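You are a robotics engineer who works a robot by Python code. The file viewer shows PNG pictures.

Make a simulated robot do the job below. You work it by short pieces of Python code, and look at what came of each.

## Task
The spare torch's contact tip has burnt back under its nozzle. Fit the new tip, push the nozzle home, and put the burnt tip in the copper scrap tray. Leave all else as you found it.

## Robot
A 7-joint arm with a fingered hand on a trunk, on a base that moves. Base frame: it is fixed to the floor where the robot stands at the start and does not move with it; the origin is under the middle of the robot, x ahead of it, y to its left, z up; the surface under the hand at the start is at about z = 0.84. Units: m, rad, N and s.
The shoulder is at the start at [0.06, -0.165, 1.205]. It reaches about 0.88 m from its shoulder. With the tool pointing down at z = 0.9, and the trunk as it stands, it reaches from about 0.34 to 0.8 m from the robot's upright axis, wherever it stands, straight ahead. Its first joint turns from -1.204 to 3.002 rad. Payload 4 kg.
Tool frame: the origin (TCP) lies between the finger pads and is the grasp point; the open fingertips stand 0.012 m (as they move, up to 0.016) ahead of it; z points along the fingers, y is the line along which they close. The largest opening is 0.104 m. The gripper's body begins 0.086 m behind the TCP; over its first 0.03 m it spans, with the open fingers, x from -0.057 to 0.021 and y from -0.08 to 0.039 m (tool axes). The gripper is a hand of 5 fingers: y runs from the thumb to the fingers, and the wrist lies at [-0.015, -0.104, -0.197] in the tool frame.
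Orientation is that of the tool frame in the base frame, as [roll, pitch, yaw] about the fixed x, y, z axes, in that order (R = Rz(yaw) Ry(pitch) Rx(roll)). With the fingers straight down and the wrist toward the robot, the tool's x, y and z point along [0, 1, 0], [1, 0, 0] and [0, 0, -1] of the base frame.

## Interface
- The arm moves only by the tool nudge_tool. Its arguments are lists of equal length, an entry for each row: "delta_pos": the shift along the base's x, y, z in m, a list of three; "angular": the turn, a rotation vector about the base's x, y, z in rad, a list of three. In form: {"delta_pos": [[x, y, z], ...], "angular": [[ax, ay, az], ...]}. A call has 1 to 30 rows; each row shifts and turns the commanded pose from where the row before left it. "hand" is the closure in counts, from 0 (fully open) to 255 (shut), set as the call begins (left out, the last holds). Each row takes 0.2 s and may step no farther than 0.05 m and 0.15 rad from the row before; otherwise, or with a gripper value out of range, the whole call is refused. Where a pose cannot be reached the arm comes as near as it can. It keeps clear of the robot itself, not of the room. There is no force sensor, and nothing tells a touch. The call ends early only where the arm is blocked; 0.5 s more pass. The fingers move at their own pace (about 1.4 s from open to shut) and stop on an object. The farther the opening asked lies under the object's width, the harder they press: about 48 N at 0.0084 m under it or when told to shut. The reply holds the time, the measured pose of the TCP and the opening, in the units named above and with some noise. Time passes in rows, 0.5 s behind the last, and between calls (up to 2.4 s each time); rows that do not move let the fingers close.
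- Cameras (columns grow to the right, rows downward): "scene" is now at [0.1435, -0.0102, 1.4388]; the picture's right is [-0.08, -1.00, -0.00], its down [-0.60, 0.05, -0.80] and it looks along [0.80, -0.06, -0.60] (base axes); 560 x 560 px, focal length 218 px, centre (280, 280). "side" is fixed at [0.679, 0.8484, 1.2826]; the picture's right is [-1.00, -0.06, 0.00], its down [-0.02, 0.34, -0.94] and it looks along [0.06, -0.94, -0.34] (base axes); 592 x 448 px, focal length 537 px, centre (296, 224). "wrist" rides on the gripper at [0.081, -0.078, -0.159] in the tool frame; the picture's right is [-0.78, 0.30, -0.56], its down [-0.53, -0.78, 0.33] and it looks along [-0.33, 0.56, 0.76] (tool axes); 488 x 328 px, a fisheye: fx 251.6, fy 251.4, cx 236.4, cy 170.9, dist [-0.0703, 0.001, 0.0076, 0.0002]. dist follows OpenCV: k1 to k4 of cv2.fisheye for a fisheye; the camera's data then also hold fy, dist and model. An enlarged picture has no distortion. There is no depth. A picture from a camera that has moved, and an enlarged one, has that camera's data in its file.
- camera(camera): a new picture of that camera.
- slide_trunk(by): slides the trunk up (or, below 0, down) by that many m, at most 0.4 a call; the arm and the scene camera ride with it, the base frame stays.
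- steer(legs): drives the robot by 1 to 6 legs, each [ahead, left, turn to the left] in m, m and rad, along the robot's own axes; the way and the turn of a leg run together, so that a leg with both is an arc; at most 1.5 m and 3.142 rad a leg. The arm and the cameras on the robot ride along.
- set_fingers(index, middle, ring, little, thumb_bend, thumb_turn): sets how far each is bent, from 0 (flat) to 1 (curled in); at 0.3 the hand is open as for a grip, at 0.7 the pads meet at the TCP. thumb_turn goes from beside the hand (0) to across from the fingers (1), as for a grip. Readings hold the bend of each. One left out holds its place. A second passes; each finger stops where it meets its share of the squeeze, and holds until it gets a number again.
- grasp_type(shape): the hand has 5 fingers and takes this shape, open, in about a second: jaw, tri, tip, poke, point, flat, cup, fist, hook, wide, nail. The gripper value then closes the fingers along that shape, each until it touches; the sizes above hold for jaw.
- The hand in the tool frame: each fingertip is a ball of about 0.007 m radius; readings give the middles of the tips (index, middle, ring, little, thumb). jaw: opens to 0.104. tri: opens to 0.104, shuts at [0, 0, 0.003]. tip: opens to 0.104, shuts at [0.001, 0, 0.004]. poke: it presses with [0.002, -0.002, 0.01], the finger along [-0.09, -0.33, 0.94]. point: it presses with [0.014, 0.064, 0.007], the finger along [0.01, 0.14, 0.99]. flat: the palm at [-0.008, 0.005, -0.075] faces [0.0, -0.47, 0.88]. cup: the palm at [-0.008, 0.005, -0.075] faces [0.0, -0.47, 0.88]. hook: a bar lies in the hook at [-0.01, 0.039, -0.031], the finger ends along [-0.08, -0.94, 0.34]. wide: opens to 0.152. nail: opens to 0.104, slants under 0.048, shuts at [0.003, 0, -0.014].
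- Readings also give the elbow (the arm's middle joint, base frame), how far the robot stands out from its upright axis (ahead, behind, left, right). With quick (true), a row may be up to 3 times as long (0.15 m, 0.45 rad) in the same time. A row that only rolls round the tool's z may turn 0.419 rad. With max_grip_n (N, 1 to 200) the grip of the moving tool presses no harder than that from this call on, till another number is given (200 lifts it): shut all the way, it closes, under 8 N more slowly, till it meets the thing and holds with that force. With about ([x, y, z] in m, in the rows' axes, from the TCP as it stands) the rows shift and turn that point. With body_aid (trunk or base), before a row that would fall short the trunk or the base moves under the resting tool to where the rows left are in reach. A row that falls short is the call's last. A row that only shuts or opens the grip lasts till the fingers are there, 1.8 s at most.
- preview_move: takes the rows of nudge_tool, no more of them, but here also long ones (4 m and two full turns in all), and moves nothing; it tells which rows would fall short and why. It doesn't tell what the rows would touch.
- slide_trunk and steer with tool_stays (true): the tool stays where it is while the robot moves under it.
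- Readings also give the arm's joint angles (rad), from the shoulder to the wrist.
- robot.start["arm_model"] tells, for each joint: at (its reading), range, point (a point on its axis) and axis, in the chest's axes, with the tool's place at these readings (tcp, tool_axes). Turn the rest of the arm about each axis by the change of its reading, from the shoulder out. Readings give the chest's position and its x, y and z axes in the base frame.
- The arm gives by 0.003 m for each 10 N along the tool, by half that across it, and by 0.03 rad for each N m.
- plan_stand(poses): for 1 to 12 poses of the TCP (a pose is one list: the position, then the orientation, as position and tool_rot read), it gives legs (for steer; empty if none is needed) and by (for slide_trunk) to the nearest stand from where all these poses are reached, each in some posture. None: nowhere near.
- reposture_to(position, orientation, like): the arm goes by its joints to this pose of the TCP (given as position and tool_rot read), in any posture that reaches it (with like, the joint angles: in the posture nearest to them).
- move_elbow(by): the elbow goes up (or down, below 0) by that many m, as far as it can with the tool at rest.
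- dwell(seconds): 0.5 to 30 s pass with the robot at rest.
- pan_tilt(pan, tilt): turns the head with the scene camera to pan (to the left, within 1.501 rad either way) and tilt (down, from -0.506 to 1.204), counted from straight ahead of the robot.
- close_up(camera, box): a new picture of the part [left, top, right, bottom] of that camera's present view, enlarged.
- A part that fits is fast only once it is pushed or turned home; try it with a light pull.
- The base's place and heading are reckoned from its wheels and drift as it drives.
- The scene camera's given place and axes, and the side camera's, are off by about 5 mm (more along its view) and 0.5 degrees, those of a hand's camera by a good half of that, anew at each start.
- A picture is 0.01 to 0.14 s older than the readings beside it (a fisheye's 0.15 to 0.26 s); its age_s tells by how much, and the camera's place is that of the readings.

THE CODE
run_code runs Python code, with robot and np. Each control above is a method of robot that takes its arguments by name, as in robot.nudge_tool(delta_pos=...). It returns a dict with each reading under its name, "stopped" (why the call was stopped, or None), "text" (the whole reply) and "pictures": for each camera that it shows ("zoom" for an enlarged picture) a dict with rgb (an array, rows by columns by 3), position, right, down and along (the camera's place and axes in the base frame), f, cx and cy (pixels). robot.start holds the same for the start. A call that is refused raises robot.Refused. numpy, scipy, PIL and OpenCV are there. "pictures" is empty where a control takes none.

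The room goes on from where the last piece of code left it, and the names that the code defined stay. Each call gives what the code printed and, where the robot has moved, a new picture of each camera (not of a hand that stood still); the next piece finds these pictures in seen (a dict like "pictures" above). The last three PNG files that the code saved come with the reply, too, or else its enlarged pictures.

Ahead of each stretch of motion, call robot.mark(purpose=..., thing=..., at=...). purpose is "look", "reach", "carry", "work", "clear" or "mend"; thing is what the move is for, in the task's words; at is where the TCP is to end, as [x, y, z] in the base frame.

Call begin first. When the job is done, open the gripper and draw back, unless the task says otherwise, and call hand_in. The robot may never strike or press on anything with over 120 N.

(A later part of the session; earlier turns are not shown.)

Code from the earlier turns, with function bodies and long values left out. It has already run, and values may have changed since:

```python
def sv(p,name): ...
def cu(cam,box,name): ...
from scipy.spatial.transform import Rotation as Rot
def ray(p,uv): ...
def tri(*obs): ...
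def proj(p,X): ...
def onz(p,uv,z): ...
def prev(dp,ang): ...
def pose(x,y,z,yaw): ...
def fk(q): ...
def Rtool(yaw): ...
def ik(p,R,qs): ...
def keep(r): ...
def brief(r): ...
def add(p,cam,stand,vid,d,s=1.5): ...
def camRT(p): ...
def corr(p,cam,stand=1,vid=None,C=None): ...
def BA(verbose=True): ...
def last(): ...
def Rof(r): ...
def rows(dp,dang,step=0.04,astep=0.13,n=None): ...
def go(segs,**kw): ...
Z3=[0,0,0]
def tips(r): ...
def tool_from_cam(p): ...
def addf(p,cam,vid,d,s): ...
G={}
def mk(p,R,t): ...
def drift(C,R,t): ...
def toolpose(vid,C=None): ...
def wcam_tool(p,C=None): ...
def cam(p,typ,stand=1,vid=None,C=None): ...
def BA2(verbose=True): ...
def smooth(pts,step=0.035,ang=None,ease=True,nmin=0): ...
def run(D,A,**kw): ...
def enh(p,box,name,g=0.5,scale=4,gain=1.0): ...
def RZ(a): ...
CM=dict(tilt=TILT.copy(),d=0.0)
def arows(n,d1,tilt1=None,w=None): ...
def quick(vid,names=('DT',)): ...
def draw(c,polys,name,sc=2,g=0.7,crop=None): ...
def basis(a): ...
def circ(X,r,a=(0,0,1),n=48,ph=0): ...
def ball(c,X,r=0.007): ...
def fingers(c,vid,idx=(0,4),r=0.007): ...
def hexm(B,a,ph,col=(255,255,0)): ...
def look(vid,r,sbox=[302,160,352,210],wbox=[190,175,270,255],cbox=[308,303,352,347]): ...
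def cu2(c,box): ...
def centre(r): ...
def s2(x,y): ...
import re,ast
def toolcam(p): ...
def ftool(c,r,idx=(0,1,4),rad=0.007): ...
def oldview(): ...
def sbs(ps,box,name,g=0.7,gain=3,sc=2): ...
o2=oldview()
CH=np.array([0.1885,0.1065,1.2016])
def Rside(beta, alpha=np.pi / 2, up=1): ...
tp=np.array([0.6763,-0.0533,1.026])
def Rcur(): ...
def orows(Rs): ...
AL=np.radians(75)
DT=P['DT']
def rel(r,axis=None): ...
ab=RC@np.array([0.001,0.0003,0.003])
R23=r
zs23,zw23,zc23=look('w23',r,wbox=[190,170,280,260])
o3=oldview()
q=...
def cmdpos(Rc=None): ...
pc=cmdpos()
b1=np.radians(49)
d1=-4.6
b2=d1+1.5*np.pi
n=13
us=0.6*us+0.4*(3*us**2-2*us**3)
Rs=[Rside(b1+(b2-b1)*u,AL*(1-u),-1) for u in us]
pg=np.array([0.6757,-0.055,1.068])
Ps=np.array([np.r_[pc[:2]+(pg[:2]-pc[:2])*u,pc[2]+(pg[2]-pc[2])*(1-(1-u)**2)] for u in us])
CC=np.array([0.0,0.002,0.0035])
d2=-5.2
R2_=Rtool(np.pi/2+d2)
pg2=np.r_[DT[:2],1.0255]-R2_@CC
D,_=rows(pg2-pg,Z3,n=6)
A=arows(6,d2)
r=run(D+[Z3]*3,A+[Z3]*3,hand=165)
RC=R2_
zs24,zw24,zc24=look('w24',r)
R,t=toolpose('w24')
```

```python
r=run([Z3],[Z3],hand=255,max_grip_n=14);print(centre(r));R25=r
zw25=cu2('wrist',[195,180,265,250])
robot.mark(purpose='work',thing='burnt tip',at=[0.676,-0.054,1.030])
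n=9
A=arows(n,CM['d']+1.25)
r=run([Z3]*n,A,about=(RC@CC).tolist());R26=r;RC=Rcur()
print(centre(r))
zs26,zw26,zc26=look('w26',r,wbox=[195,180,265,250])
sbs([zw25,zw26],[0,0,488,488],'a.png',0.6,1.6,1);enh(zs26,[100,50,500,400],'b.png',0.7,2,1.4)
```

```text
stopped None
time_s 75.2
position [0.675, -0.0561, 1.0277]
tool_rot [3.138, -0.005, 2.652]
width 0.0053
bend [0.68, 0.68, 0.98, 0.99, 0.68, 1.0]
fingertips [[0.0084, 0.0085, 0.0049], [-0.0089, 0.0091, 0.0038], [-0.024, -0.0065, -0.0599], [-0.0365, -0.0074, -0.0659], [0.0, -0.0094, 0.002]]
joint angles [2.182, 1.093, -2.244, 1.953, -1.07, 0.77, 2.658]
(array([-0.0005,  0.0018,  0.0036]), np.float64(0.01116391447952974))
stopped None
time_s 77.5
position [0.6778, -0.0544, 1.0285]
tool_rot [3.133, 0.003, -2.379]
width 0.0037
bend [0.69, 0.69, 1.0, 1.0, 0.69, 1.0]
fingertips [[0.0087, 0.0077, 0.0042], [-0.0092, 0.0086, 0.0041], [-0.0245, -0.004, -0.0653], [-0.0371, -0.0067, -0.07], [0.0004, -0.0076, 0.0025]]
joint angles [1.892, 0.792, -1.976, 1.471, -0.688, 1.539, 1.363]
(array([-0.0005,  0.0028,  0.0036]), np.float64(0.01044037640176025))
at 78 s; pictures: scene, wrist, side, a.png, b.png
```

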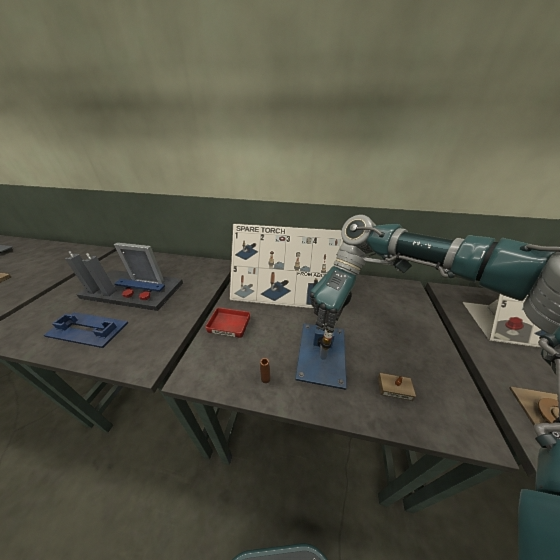

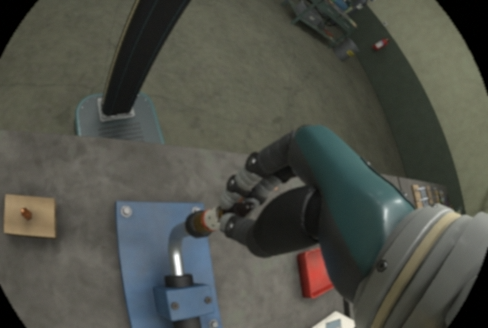

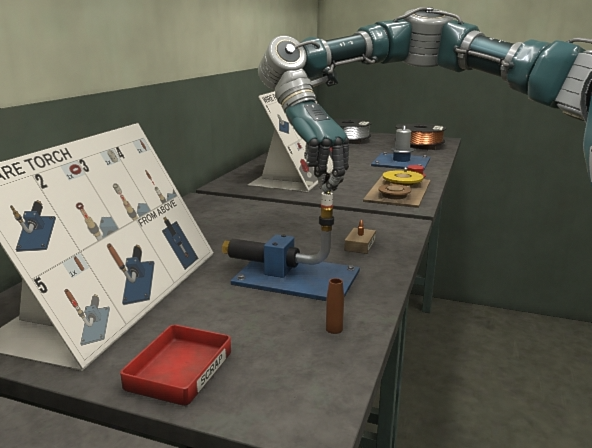

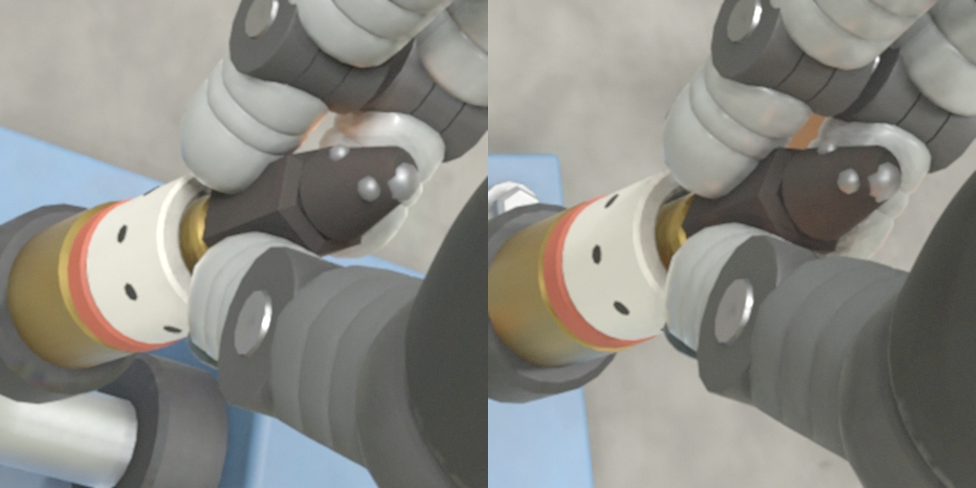

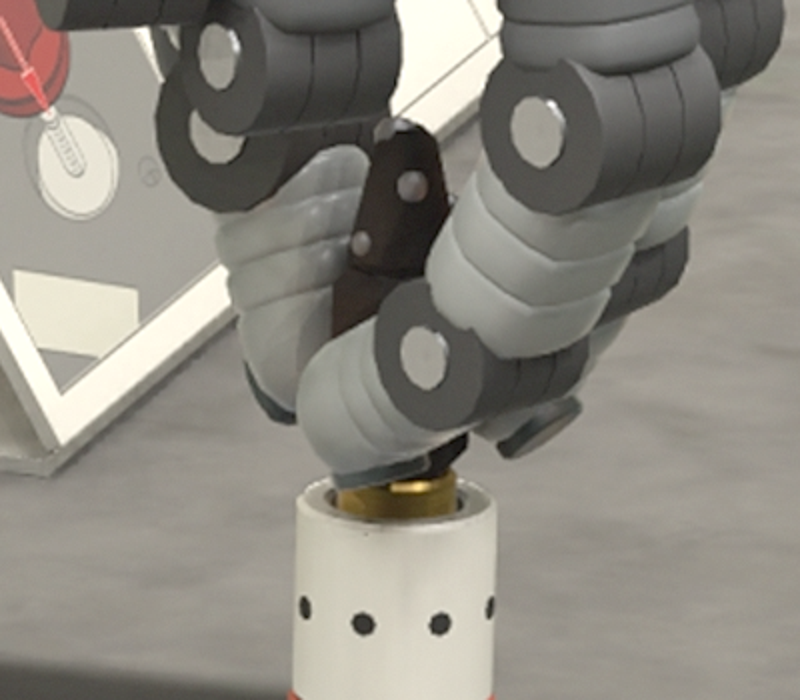

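```python
n=30
A=arows(n,0.5);D=[[0,0,0.00005]]*n
print(prev(D,A).split('\n')[0],np.linalg.norm(A[0]))
r=run(D,A,about=(RC@CC).tolist());R27=r;RC=Rcur()
print(centre(r),np.array(r['position'])+Rof(r)@centre(r)[0])
zs27,zw27,zc27=look('w27',r,wbox=[195,180,265,250])
o4=oldview()
sbs([zw26,zw27],[0,0,488,488],'a.png',0.6,1.6,1);sbs([o3,o4],[200,0,400,330],'b.png',sc=3,gain=2)
```

```text
every row is in reach 0.1483333333333335
stopped None
time_s 84.2
position [0.6732, -0.0541, 1.0308]
tool_rot [3.138, -0.001, 2.071]
width 0.0031
bend [0.69, 0.69, 1.0, 1.0, 0.69, 1.0]
fingertips [[0.0087, 0.0077, 0.0042], [-0.0098, 0.0098, 0.0036], [-0.0245, -0.004, -0.0653], [-0.0371, -0.0067, -0.07], [-0.0011, -0.0078, 0.003]]
joint angles [2.157, 1.136, -2.162, 2.164, -1.763, 0.831, -2.534]
(array([-0.0012,  0.0031,  0.0036]), np.float64(0.010905809727700007)) [ 0.6765 -0.0536  1.0272]
at 84 s; pictures: scene, wrist, side, a.png, b.png
```

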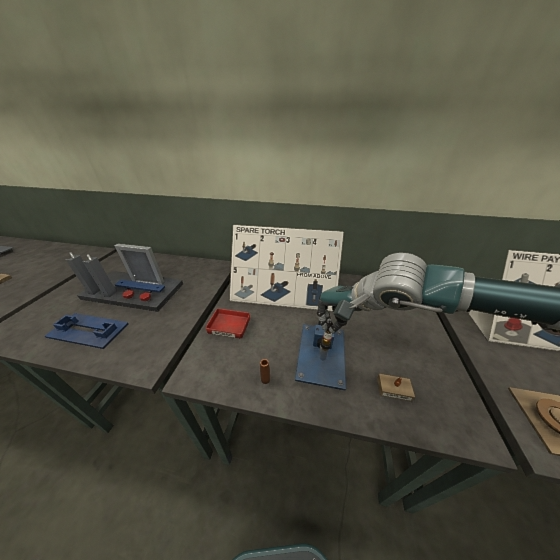

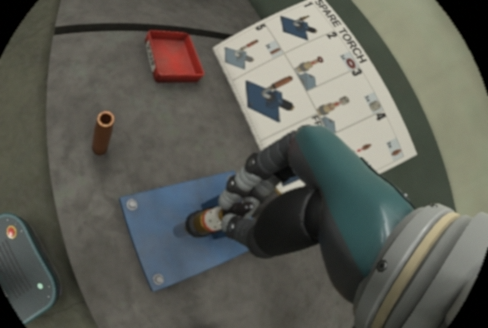

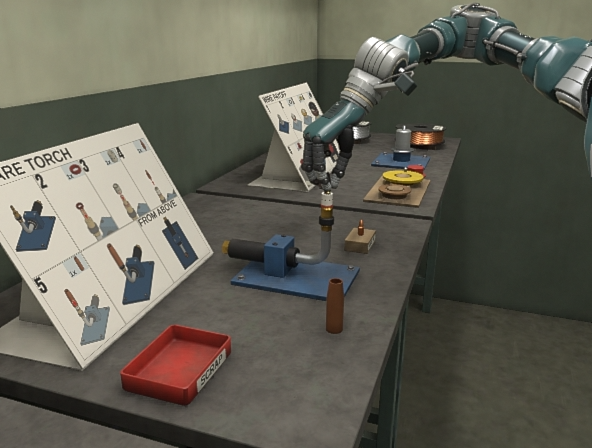

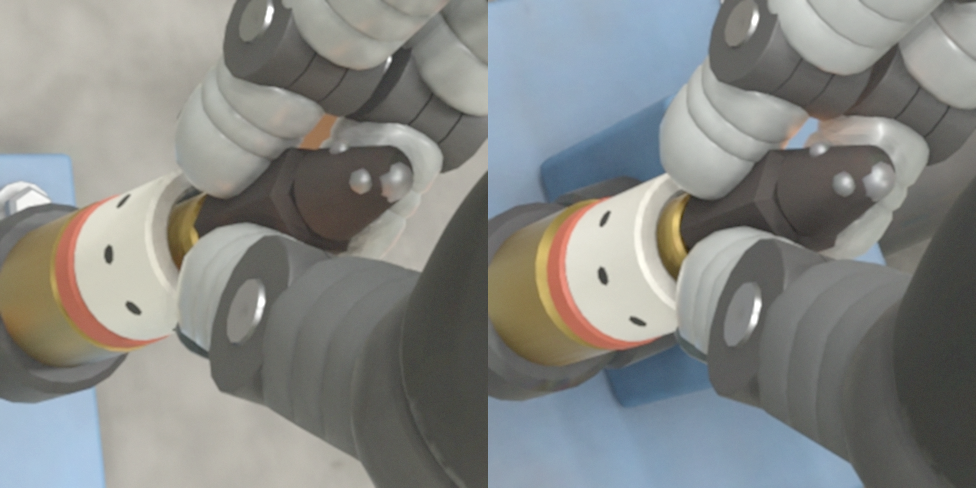

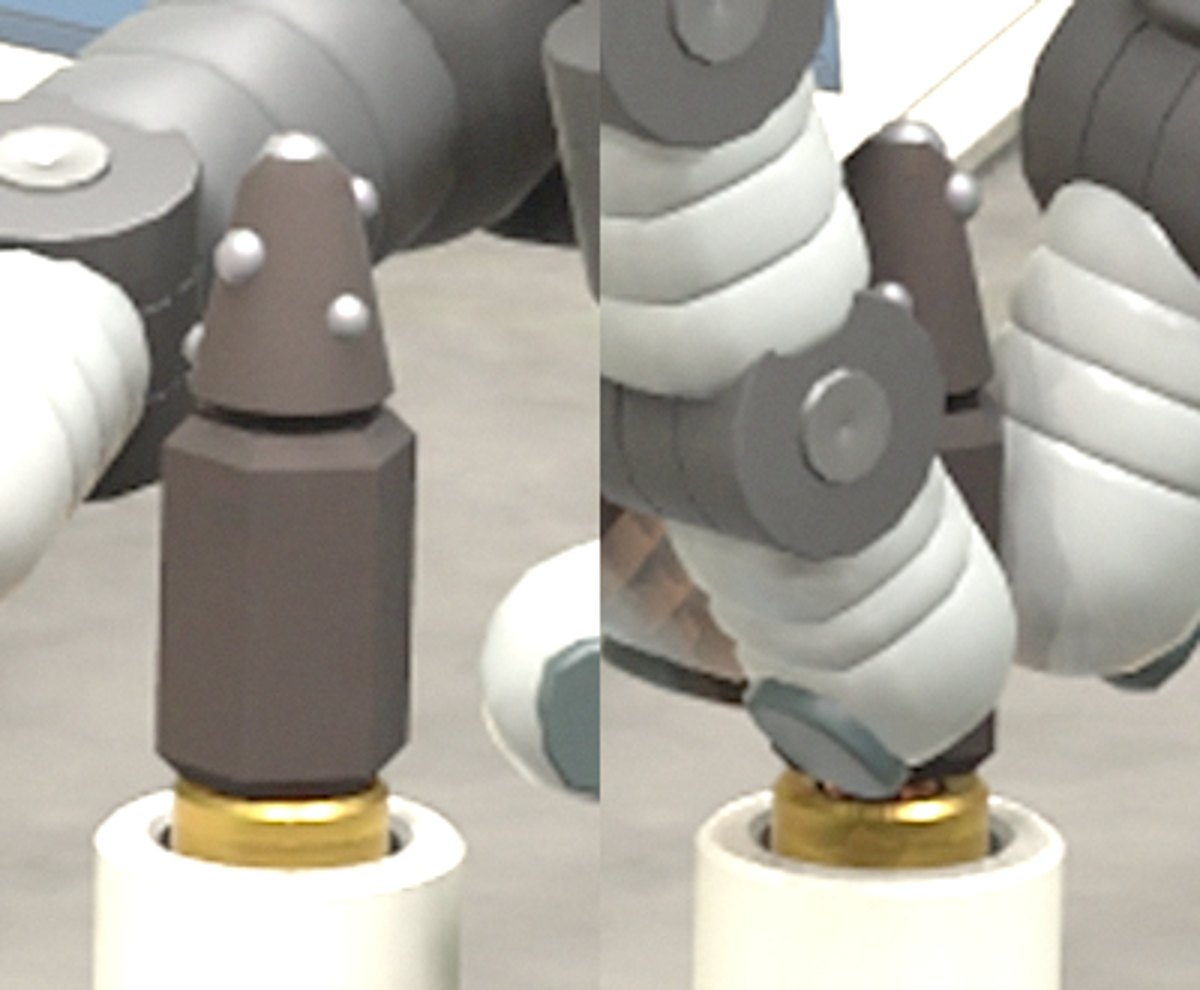

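```python
def windback(d2,zc,hand=175):
    global RC
    pc=cmdpos();Rn=Rtool(np.pi/2+d2);pg=np.r_[DT[:2],zc]-Rn@CC
    n=int(np.ceil(abs(d2-CM['d'])/0.38))
    A=arows(n,d2)
    r=run([Z3,(pg-pc).tolist()]+[Z3]*n+[Z3],[Z3,Z3]+A+[Z3],hand=hand);RC=Rn
    return r
def stroke(d2,dz,n=None,**kw):
    global RC
    n=n or int(np.ceil(abs(d2-CM['d'])/0.148));ab=(RC@CC).tolist()
    A=arows(n,d2);D=[[0,0,dz/n]]*n
    for k in range(0,n,30):
        r=run(D[k:k+30],A[k:k+30],about=ab,**kw)
        ab=(Rot.from_rotvec(np.sum(A[k:k+30],axis=0)).as_matrix()@ab).tolist()
    RC=Rcur();return r
CC=np.array([-0.0005,0.0025,0.0035])
robot.mark(purpose='reach',thing='burnt tip',at=[0.675,-0.055,1.030])
r=windback(-5.25,1.0262)
print('axis in tool',Rof(r).T@(DT-np.array(r['position'])))
r=run([Z3],[Z3],hand=255,max_grip_n=12);print(centre(r))
zw28=cu2('wrist',[195,180,265,250])
robot.mark(purpose='work',thing='burnt tip',at=[0.674,-0.054,1.032])
n=24;ab=(RC@CC).tolist();d0=CM['d'];A=arows(n,0.55)
try:
    r=run([Z3]*n,A,about=ab);RC=Rcur()
except robot.Refused as e:
    print('refused',e);CM['d']=d0;r=stroke(0.55,0.001)
R29=r
print(centre(r),np.array(r['position'])+Rof(r)@centre(r)[0])
zs29,zw29,zc29=look('w29',r,wbox=[195,180,265,250])
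o5=oldview()
sbs([zw28,zw29],[0,0,488,488],'a.png',0.6,1.6,1);sbs([o4,o5],[200,0,400,330],'b.png',sc=3,gain=2)
```

```text
stopped None
time_s 89.5
position [0.6754, -0.055, 1.0309]
tool_rot [3.139, -0.005, 2.604]
width 0.0327
bend [0.57, 0.58, 0.95, 0.96, 0.58, 1.0]
fingertips [[0.0092, 0.0239, 0.0042], [-0.0095, 0.0223, 0.0042], [-0.0256, -0.0073, -0.0542], [-0.0371, -0.0077, -0.062], [0.0001, -0.0243, 0.0032]]
joint angles [2.248, 1.073, -2.318, 1.97, -1.08, 0.726, 2.723]
axis in tool [0.0002 0.0017 0.0182]
stopped None
time_s 91.4
position [0.6749, -0.0545, 1.0309]
tool_rot [3.139, -0.003, 2.604]
width 0.0064
bend [0.69, 0.68, 0.98, 0.99, 0.67, 1.0]
fingertips [[0.0093, 0.0091, 0.0043], [-0.0095, 0.0087, 0.0044], [-0.0253, -0.0069, -0.0601], [-0.0351, -0.0076, -0.0657], [0.0013, -0.0105, 0.002]]
joint angles [2.248, 1.075, -2.318, 1.972, -1.08, 0.726, 2.719]
(array([0.0001, 0.0014, 0.0036]), np.float64(0.01200364051185045))
stopped None
time_s 96.8
position [0.6753, -0.0551, 1.0319]
tool_rot [3.138, 0.009, 2.125]
width 0.004
bend [0.69, 0.7, 1.0, 1.0, 0.68, 1.0]
fingertips [[0.0097, 0.0083, 0.0035], [-0.0092, 0.0074, 0.0041], [-0.0253, -0.0047, -0.0651], [-0.0362, -0.0053, -0.0712], [-0.0005, -0.0091, 0.0017]]
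joint angles [2.162, 1.136, -2.161, 2.145, -1.707, 0.82, -2.632]
(array([0.0005, 0.002 , 0.0031]), np.float64(0.011133990171409914)) [ 0.6767 -0.0536  1.0288]
at 97 s; pictures: scene, wrist, side, a.png, b.png
```

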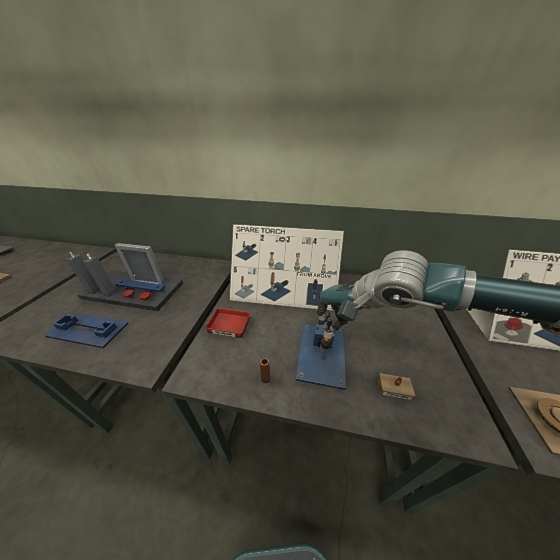

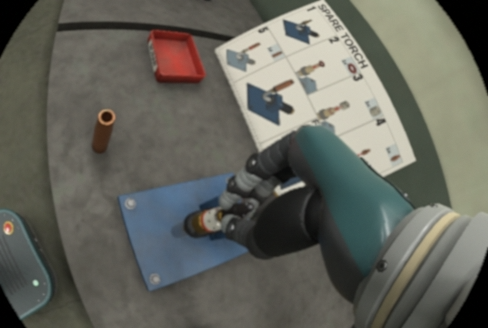

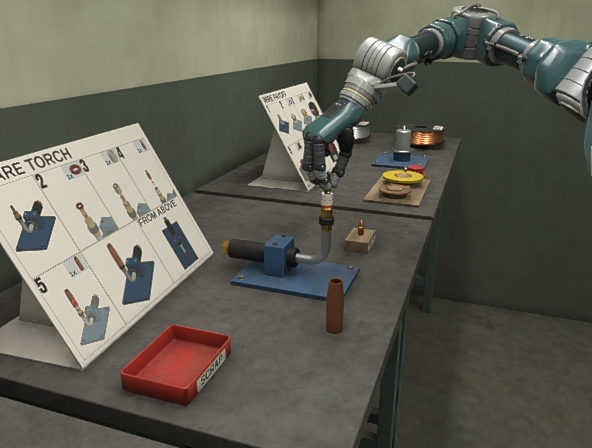

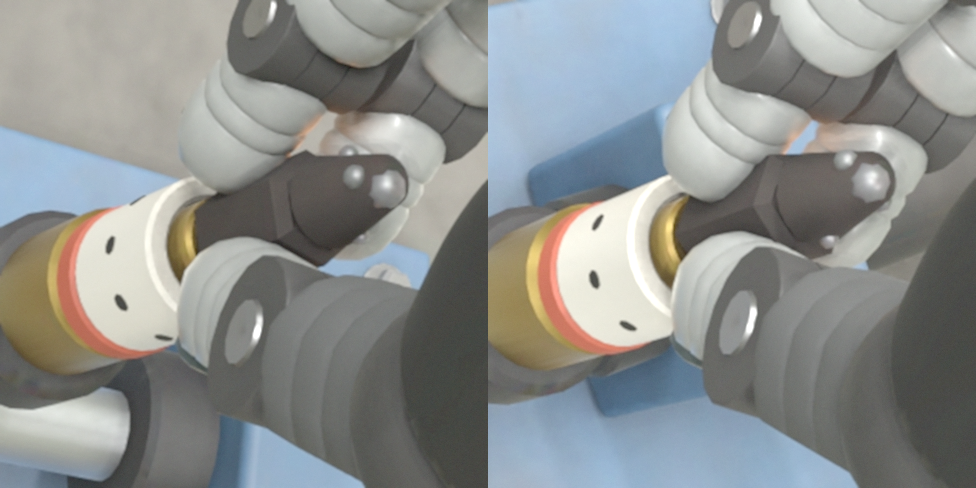

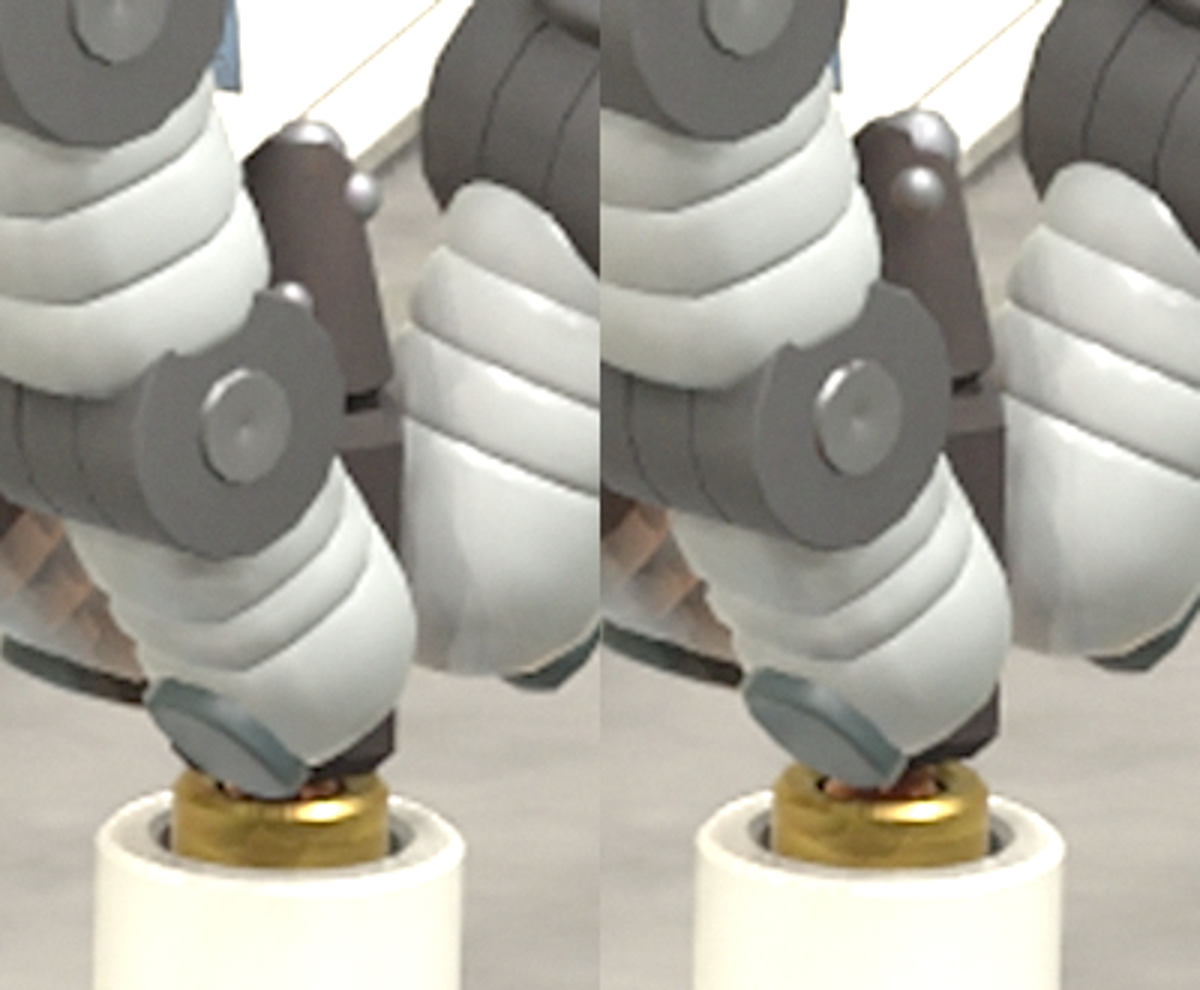

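```python
r=run([[0,0,0.0015]]*2,[Z3]*2);R30=r
o6=oldview();sbs([o5,o6],[200,0,400,330],'b.png',sc=3,gain=2)
```

```text
stopped None
time_s 97.6
position [0.6729, -0.0546, 1.031]
tool_rot [3.141, 0.001, 2.121]
width 0.0033
bend [0.69, 0.69, 1.0, 1.0, 0.68, 1.0]
fingertips [[0.0097, 0.0083, 0.0035], [-0.0092, 0.0074, 0.0041], [-0.0253, -0.0047, -0.0651], [-0.0362, -0.0053, -0.0712], [-0.0005, -0.0091, 0.0017]]
joint angles [2.164, 1.136, -2.159, 2.147, -1.7, 0.826, -2.628]
at 98 s; pictures: scene, wrist, side, b.png
```

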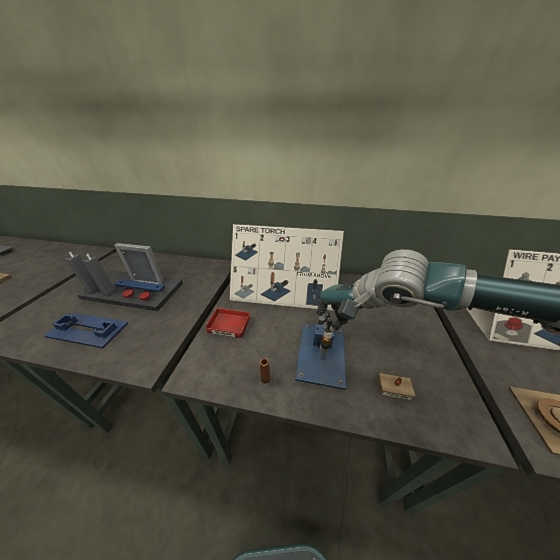

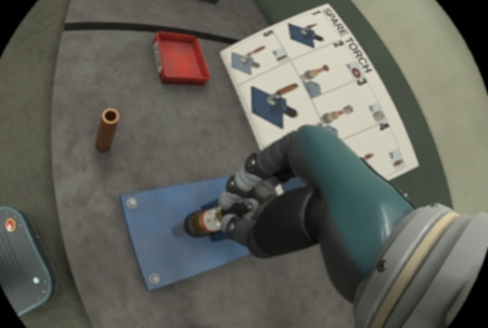

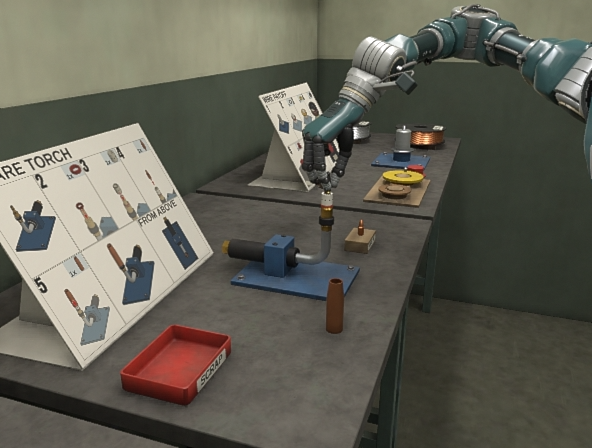

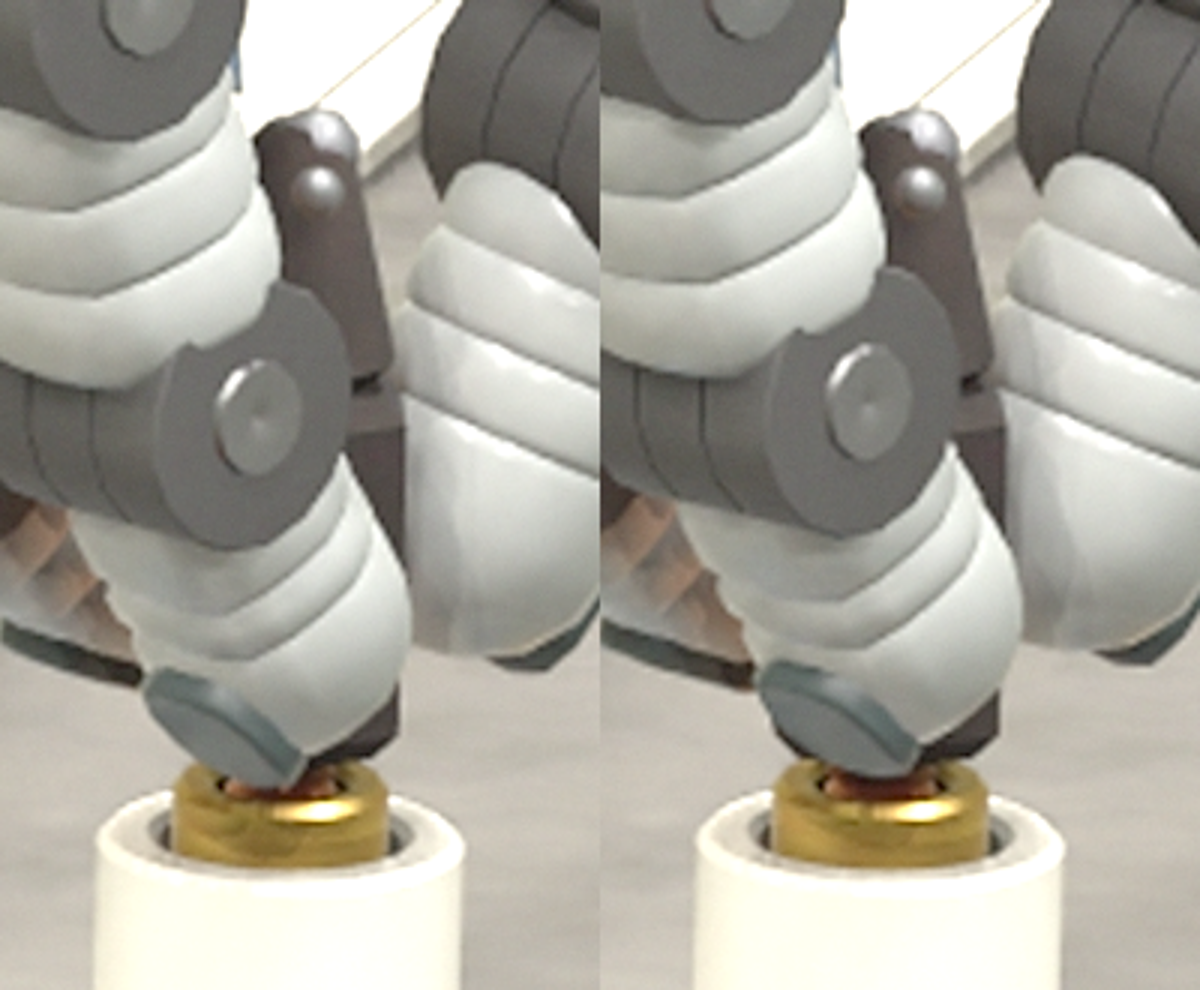

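```python
def rollstroke(d2,lift=0.0,n=24,**kw):
    global RC
    ab=(RC@CC).tolist();A=arows(n,d2);D=[Z3]*n
    if lift: D=D+[[0,0,lift/2]]*2;A=A+[Z3]*2
    r=run(D,A,about=ab,**kw);RC=Rcur();return r
robot.mark(purpose='reach',thing='burnt tip',at=[0.675,-0.055,1.031])
r=windback(-5.25,1.0270)
print('axis in tool',Rof(r).T@(DT-np.array(r['position'])))
r=run([Z3],[Z3],hand=255,max_grip_n=12);print(centre(r))
zw28=cu2('wrist',[195,180,265,250])
robot.mark(purpose='work',thing='burnt tip',at=[0.674,-0.054,1.035])
r=rollstroke(0.55,0.004);R31=r
print(centre(r),np.array(r['position'])+Rof(r)@centre(r)[0])
zs29,zw29,zc29=look('w31',r,wbox=[195,180,265,250])
o7=oldview()
sbs([zw28,zw29],[0,0,488,488],'a.png',0.6,1.6,1);sbs([o6,o7],[200,0,400,330],'b.png',sc=3,gain=2)
```

```text
stopped None
time_s 102.9
position [0.6748, -0.0535, 1.0325]
tool_rot [3.138, -0.006, 2.602]
width 0.0335
bend [0.57, 0.58, 0.95, 0.96, 0.57, 1.0]
fingertips [[0.0076, 0.0229, 0.0034], [-0.0086, 0.0228, 0.0038], [-0.0242, -0.0068, -0.0545], [-0.0357, -0.0076, -0.0621], [0.0004, -0.0243, 0.0031]]
joint angles [2.251, 1.072, -2.323, 1.972, -1.075, 0.721, 2.721]
axis in tool [-0.0012  0.0007  0.0198]
stopped None
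time_s 105.1
position [0.6747, -0.0544, 1.0325]
tool_rot [3.138, -0.004, 2.606]
width 0.0033
bend [0.71, 0.67, 0.98, 1.0, 0.68, 1.0]
fingertips [[0.0079, 0.0045, 0.0043], [-0.0072, 0.0101, 0.0043], [-0.0247, -0.0066, -0.0598], [-0.0357, -0.0064, -0.0666], [0.0009, -0.0099, 0.0035]]
joint angles [2.251, 1.072, -2.323, 1.972, -1.075, 0.723, 2.719]
(array([-0.0022,  0.0005,  0.004 ]), np.float64(0.010840312693401306))
stopped None
time_s 110.8
position [0.6734, -0.055, 1.0323]
tool_rot [-3.135, -0.004, 2.127]
width 0.004
bend [0.71, 0.68, 1.0, 1.0, 0.68, 1.0]
fingertips [[0.0095, 0.0036, 0.0042], [-0.0079, 0.0098, 0.0028], [-0.0251, -0.0052, -0.0649], [-0.0372, -0.0055, -0.0712], [-0.0038, -0.0085, 0.0021]]
joint angles [2.157, 1.138, -2.157, 2.14, -1.688, 0.82, -2.644]
(array([-0.001 ,  0.0017,  0.003 ]), np.float64(0.010629086263039086)) [ 0.6754 -0.0549  1.0293]
at 111 s; pictures: scene, wrist, side, a.png, b.png
```

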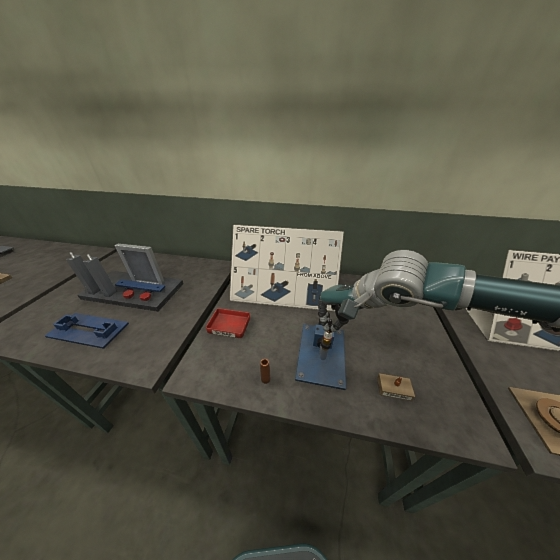

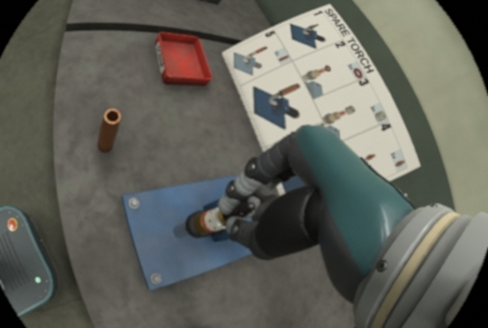

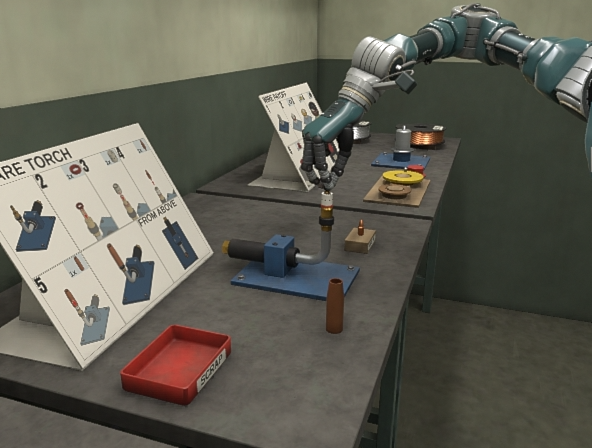

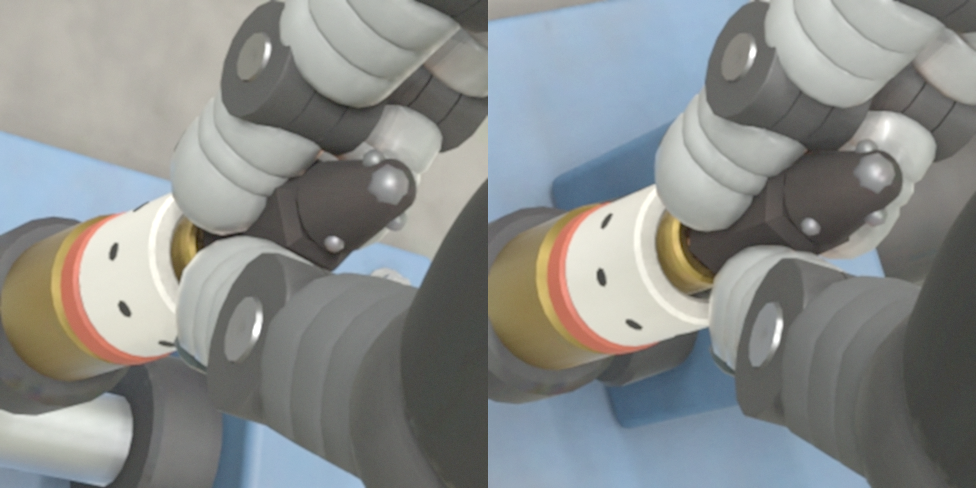

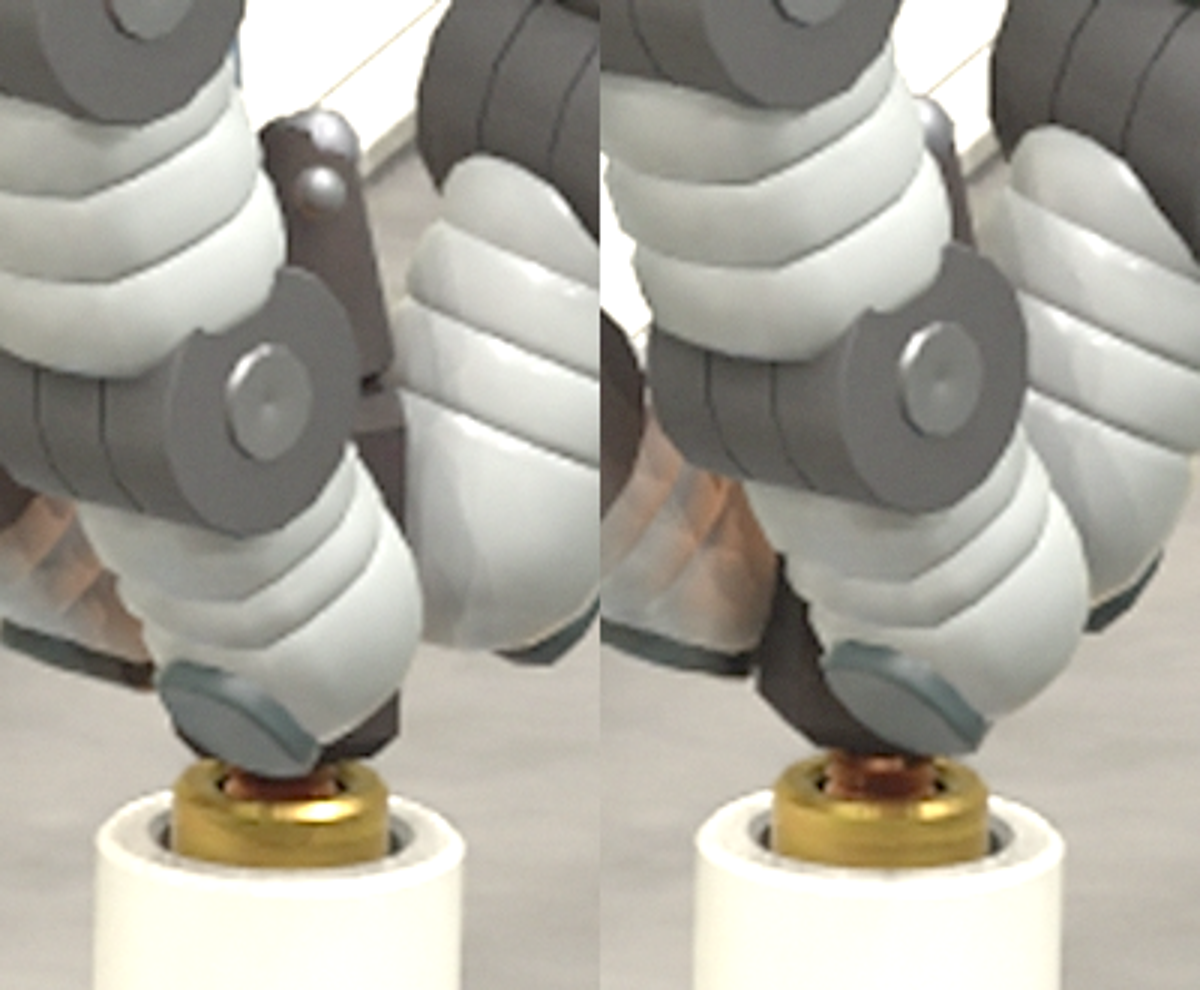

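```python
robot.mark(purpose='reach',thing='burnt tip',at=[0.675,-0.055,1.031])
r=windback(-5.25,1.0275)
print('axis in tool',Rof(r).T@(DT-np.array(r['position'])))
o8a=oldview()
r=run([Z3],[Z3],hand=255,max_grip_n=12);print(centre(r))
zw28=cu2('wrist',[195,180,265,250])
robot.mark(purpose='work',thing='burnt tip',at=[0.674,-0.054,1.036])
r=rollstroke(0.55,0.005);R32=r
print(centre(r),np.array(r['position'])+Rof(r)@centre(r)[0])
zs29,zw29,zc29=look('w32',r,wbox=[195,180,265,250])
o8=oldview()
sbs([zw28,zw29],[0,0,488,488],'a.png',0.6,1.6,1);sbs([o7,o8],[200,0,400,330],'b.png',sc=3,gain=2)
```

```text
stopped None
time_s 116.1
position [0.6748, -0.0544, 1.0301]
tool_rot [3.138, -0.007, 2.609]
width 0.0328
bend [0.57, 0.58, 0.95, 0.96, 0.57, 1.0]
fingertips [[0.0097, 0.0235, 0.0041], [-0.009, 0.0228, 0.0047], [-0.0245, -0.0071, -0.0549], [-0.0353, -0.0082, -0.0622], [-0.0001, -0.0245, 0.0028]]
joint angles [2.239, 1.075, -2.311, 1.972, -1.08, 0.726, 2.719]
axis in tool [-0.0007  0.0015  0.0174]
stopped None
time_s 118.3
position [0.6734, -0.0539, 1.0299]
tool_rot [3.139, -0.005, 2.611]
width 0.0051
bend [0.7, 0.67, 0.98, 1.0, 0.67, 1.0]
fingertips [[0.009, 0.005, 0.0044], [-0.0091, 0.0104, 0.0035], [-0.0249, -0.0073, -0.0598], [-0.0362, -0.0075, -0.0672], [-0.0002, -0.0101, 0.0018]]
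joint angles [2.238, 1.077, -2.311, 1.972, -1.08, 0.726, 2.716]
(array([-0.002 ,  0.0013,  0.0032]), np.float64(0.011554593333055942))
stopped None
time_s 123.8
position [0.6725, -0.0536, 1.0325]
tool_rot [-3.136, -0.004, 2.121]
width 0.0047
bend [0.71, 0.67, 1.0, 1.0, 0.68, 1.0]
fingertips [[0.0087, 0.0009, 0.0027], [-0.0091, 0.0124, 0.0032], [-0.025, -0.0034, -0.0666], [-0.037, -0.0053, -0.0706], [0.0003, -0.0073, 0.0025]]
joint angles [2.166, 1.136, -2.162, 2.145, -1.689, 0.822, -2.634]
(array([-0.0022,  0.0036,  0.0028]), np.float64(0.011193110394985915)) [ 0.6767 -0.0535  1.0297]
at 124 s; pictures: scene, wrist, side, a.png, b.png
```

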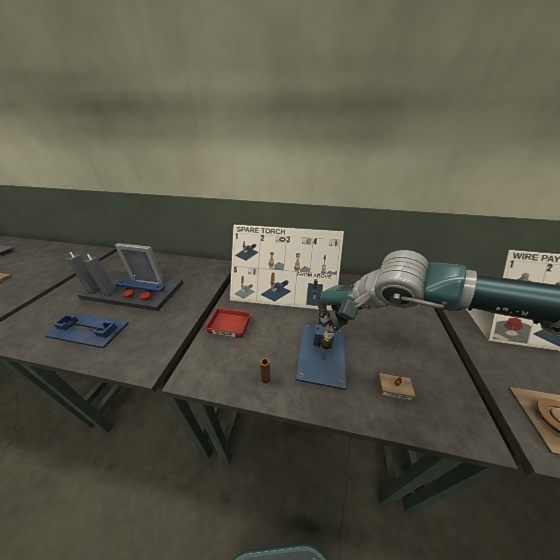

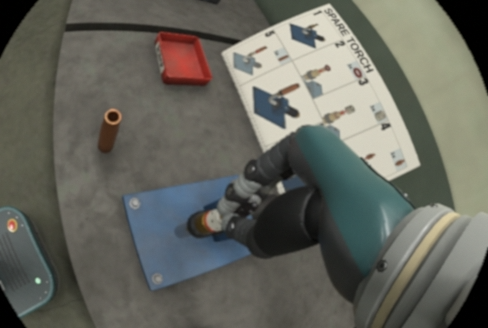

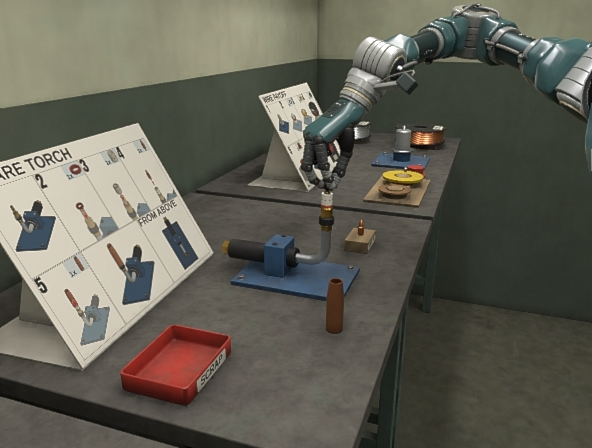

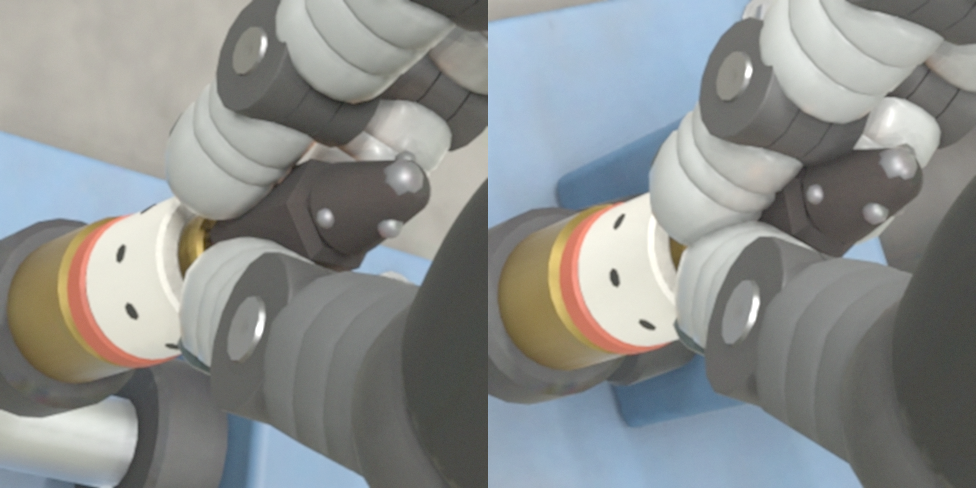

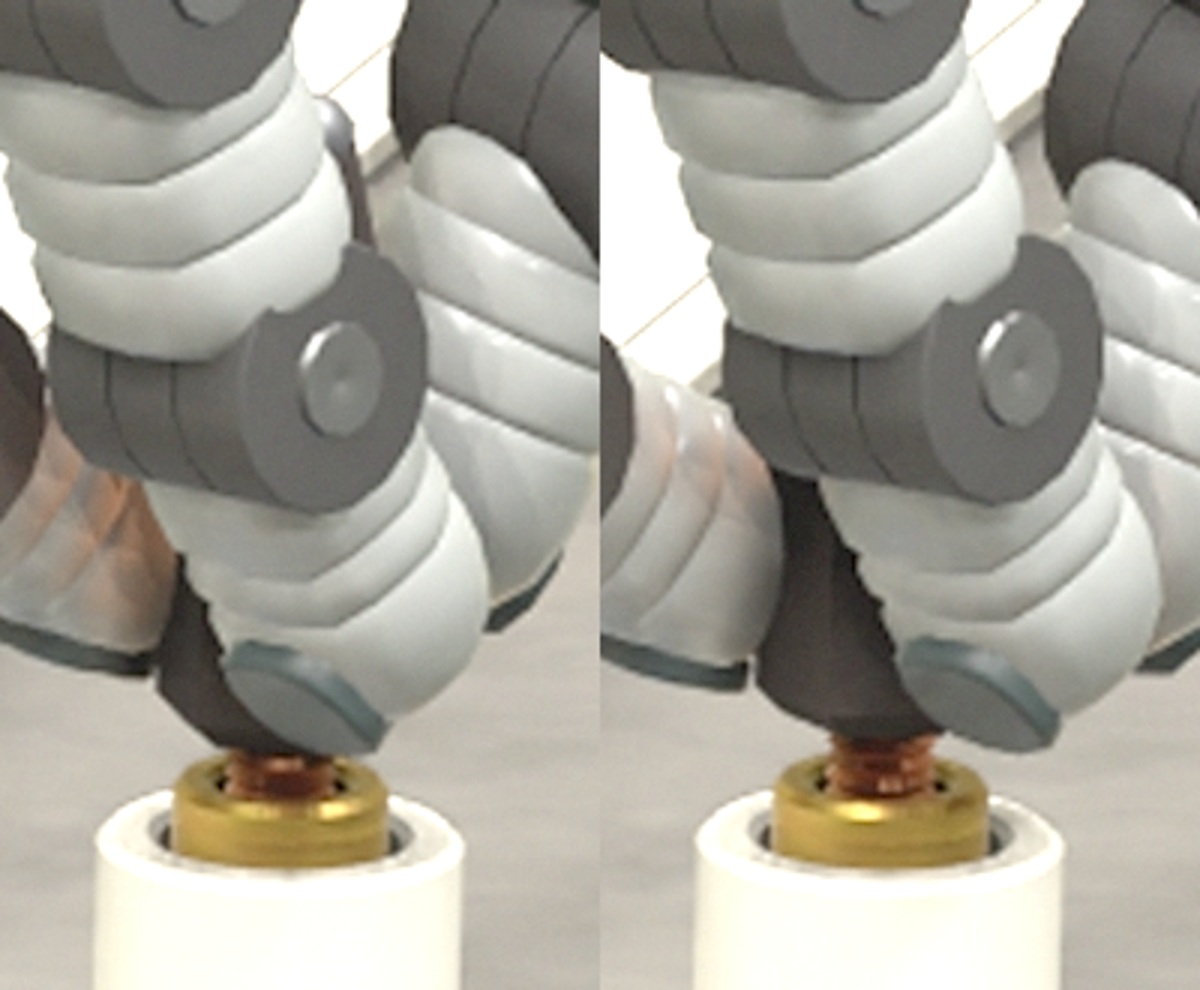

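```python
CC=np.array([0.0003,0.002,0.0035])
robot.mark(purpose='reach',thing='burnt tip',at=[0.675,-0.055,1.032])
r=windback(-5.03,1.0288);R33=r
print('axis in tool',Rof(r).T@(DT-np.array(r['position'])))
zs33,zw33,zc33=look('w33',r)
G['views']['w33']=G['views']['w12'].copy()
for nm,c in(('b.png',cam(zw33,'wrist',1,'w33')),):
    draw(c,fingers(c,'w33',(0,1,4))+[(circ(DT,0.0097),(255,0,0))]+hexm(DT+[0,0,0.0075],[0,0,1],np.radians(41.5)),nm)
enh(zc33,[130,130,450,450],'a.png',0.6,2,1.6)
```

```text
stopped None
time_s 129.0
position [0.6763, -0.0537, 1.0329]
tool_rot [3.139, -0.007, 2.831]
width 0.0317
bend [0.58, 0.57, 0.95, 0.96, 0.58, 1.0]
fingertips [[0.0077, 0.0227, 0.0037], [-0.0095, 0.0227, 0.0046], [-0.0246, -0.007, -0.0542], [-0.0356, -0.008, -0.0617], [-0.0002, -0.0244, 0.0037]]
joint angles [2.157, 1.049, -2.229, 1.871, -0.895, 0.848, 2.375]
axis in tool [0.0002 0.0002 0.0202]
at 129 s; pictures: scene, wrist, side, b.png, a.png
```

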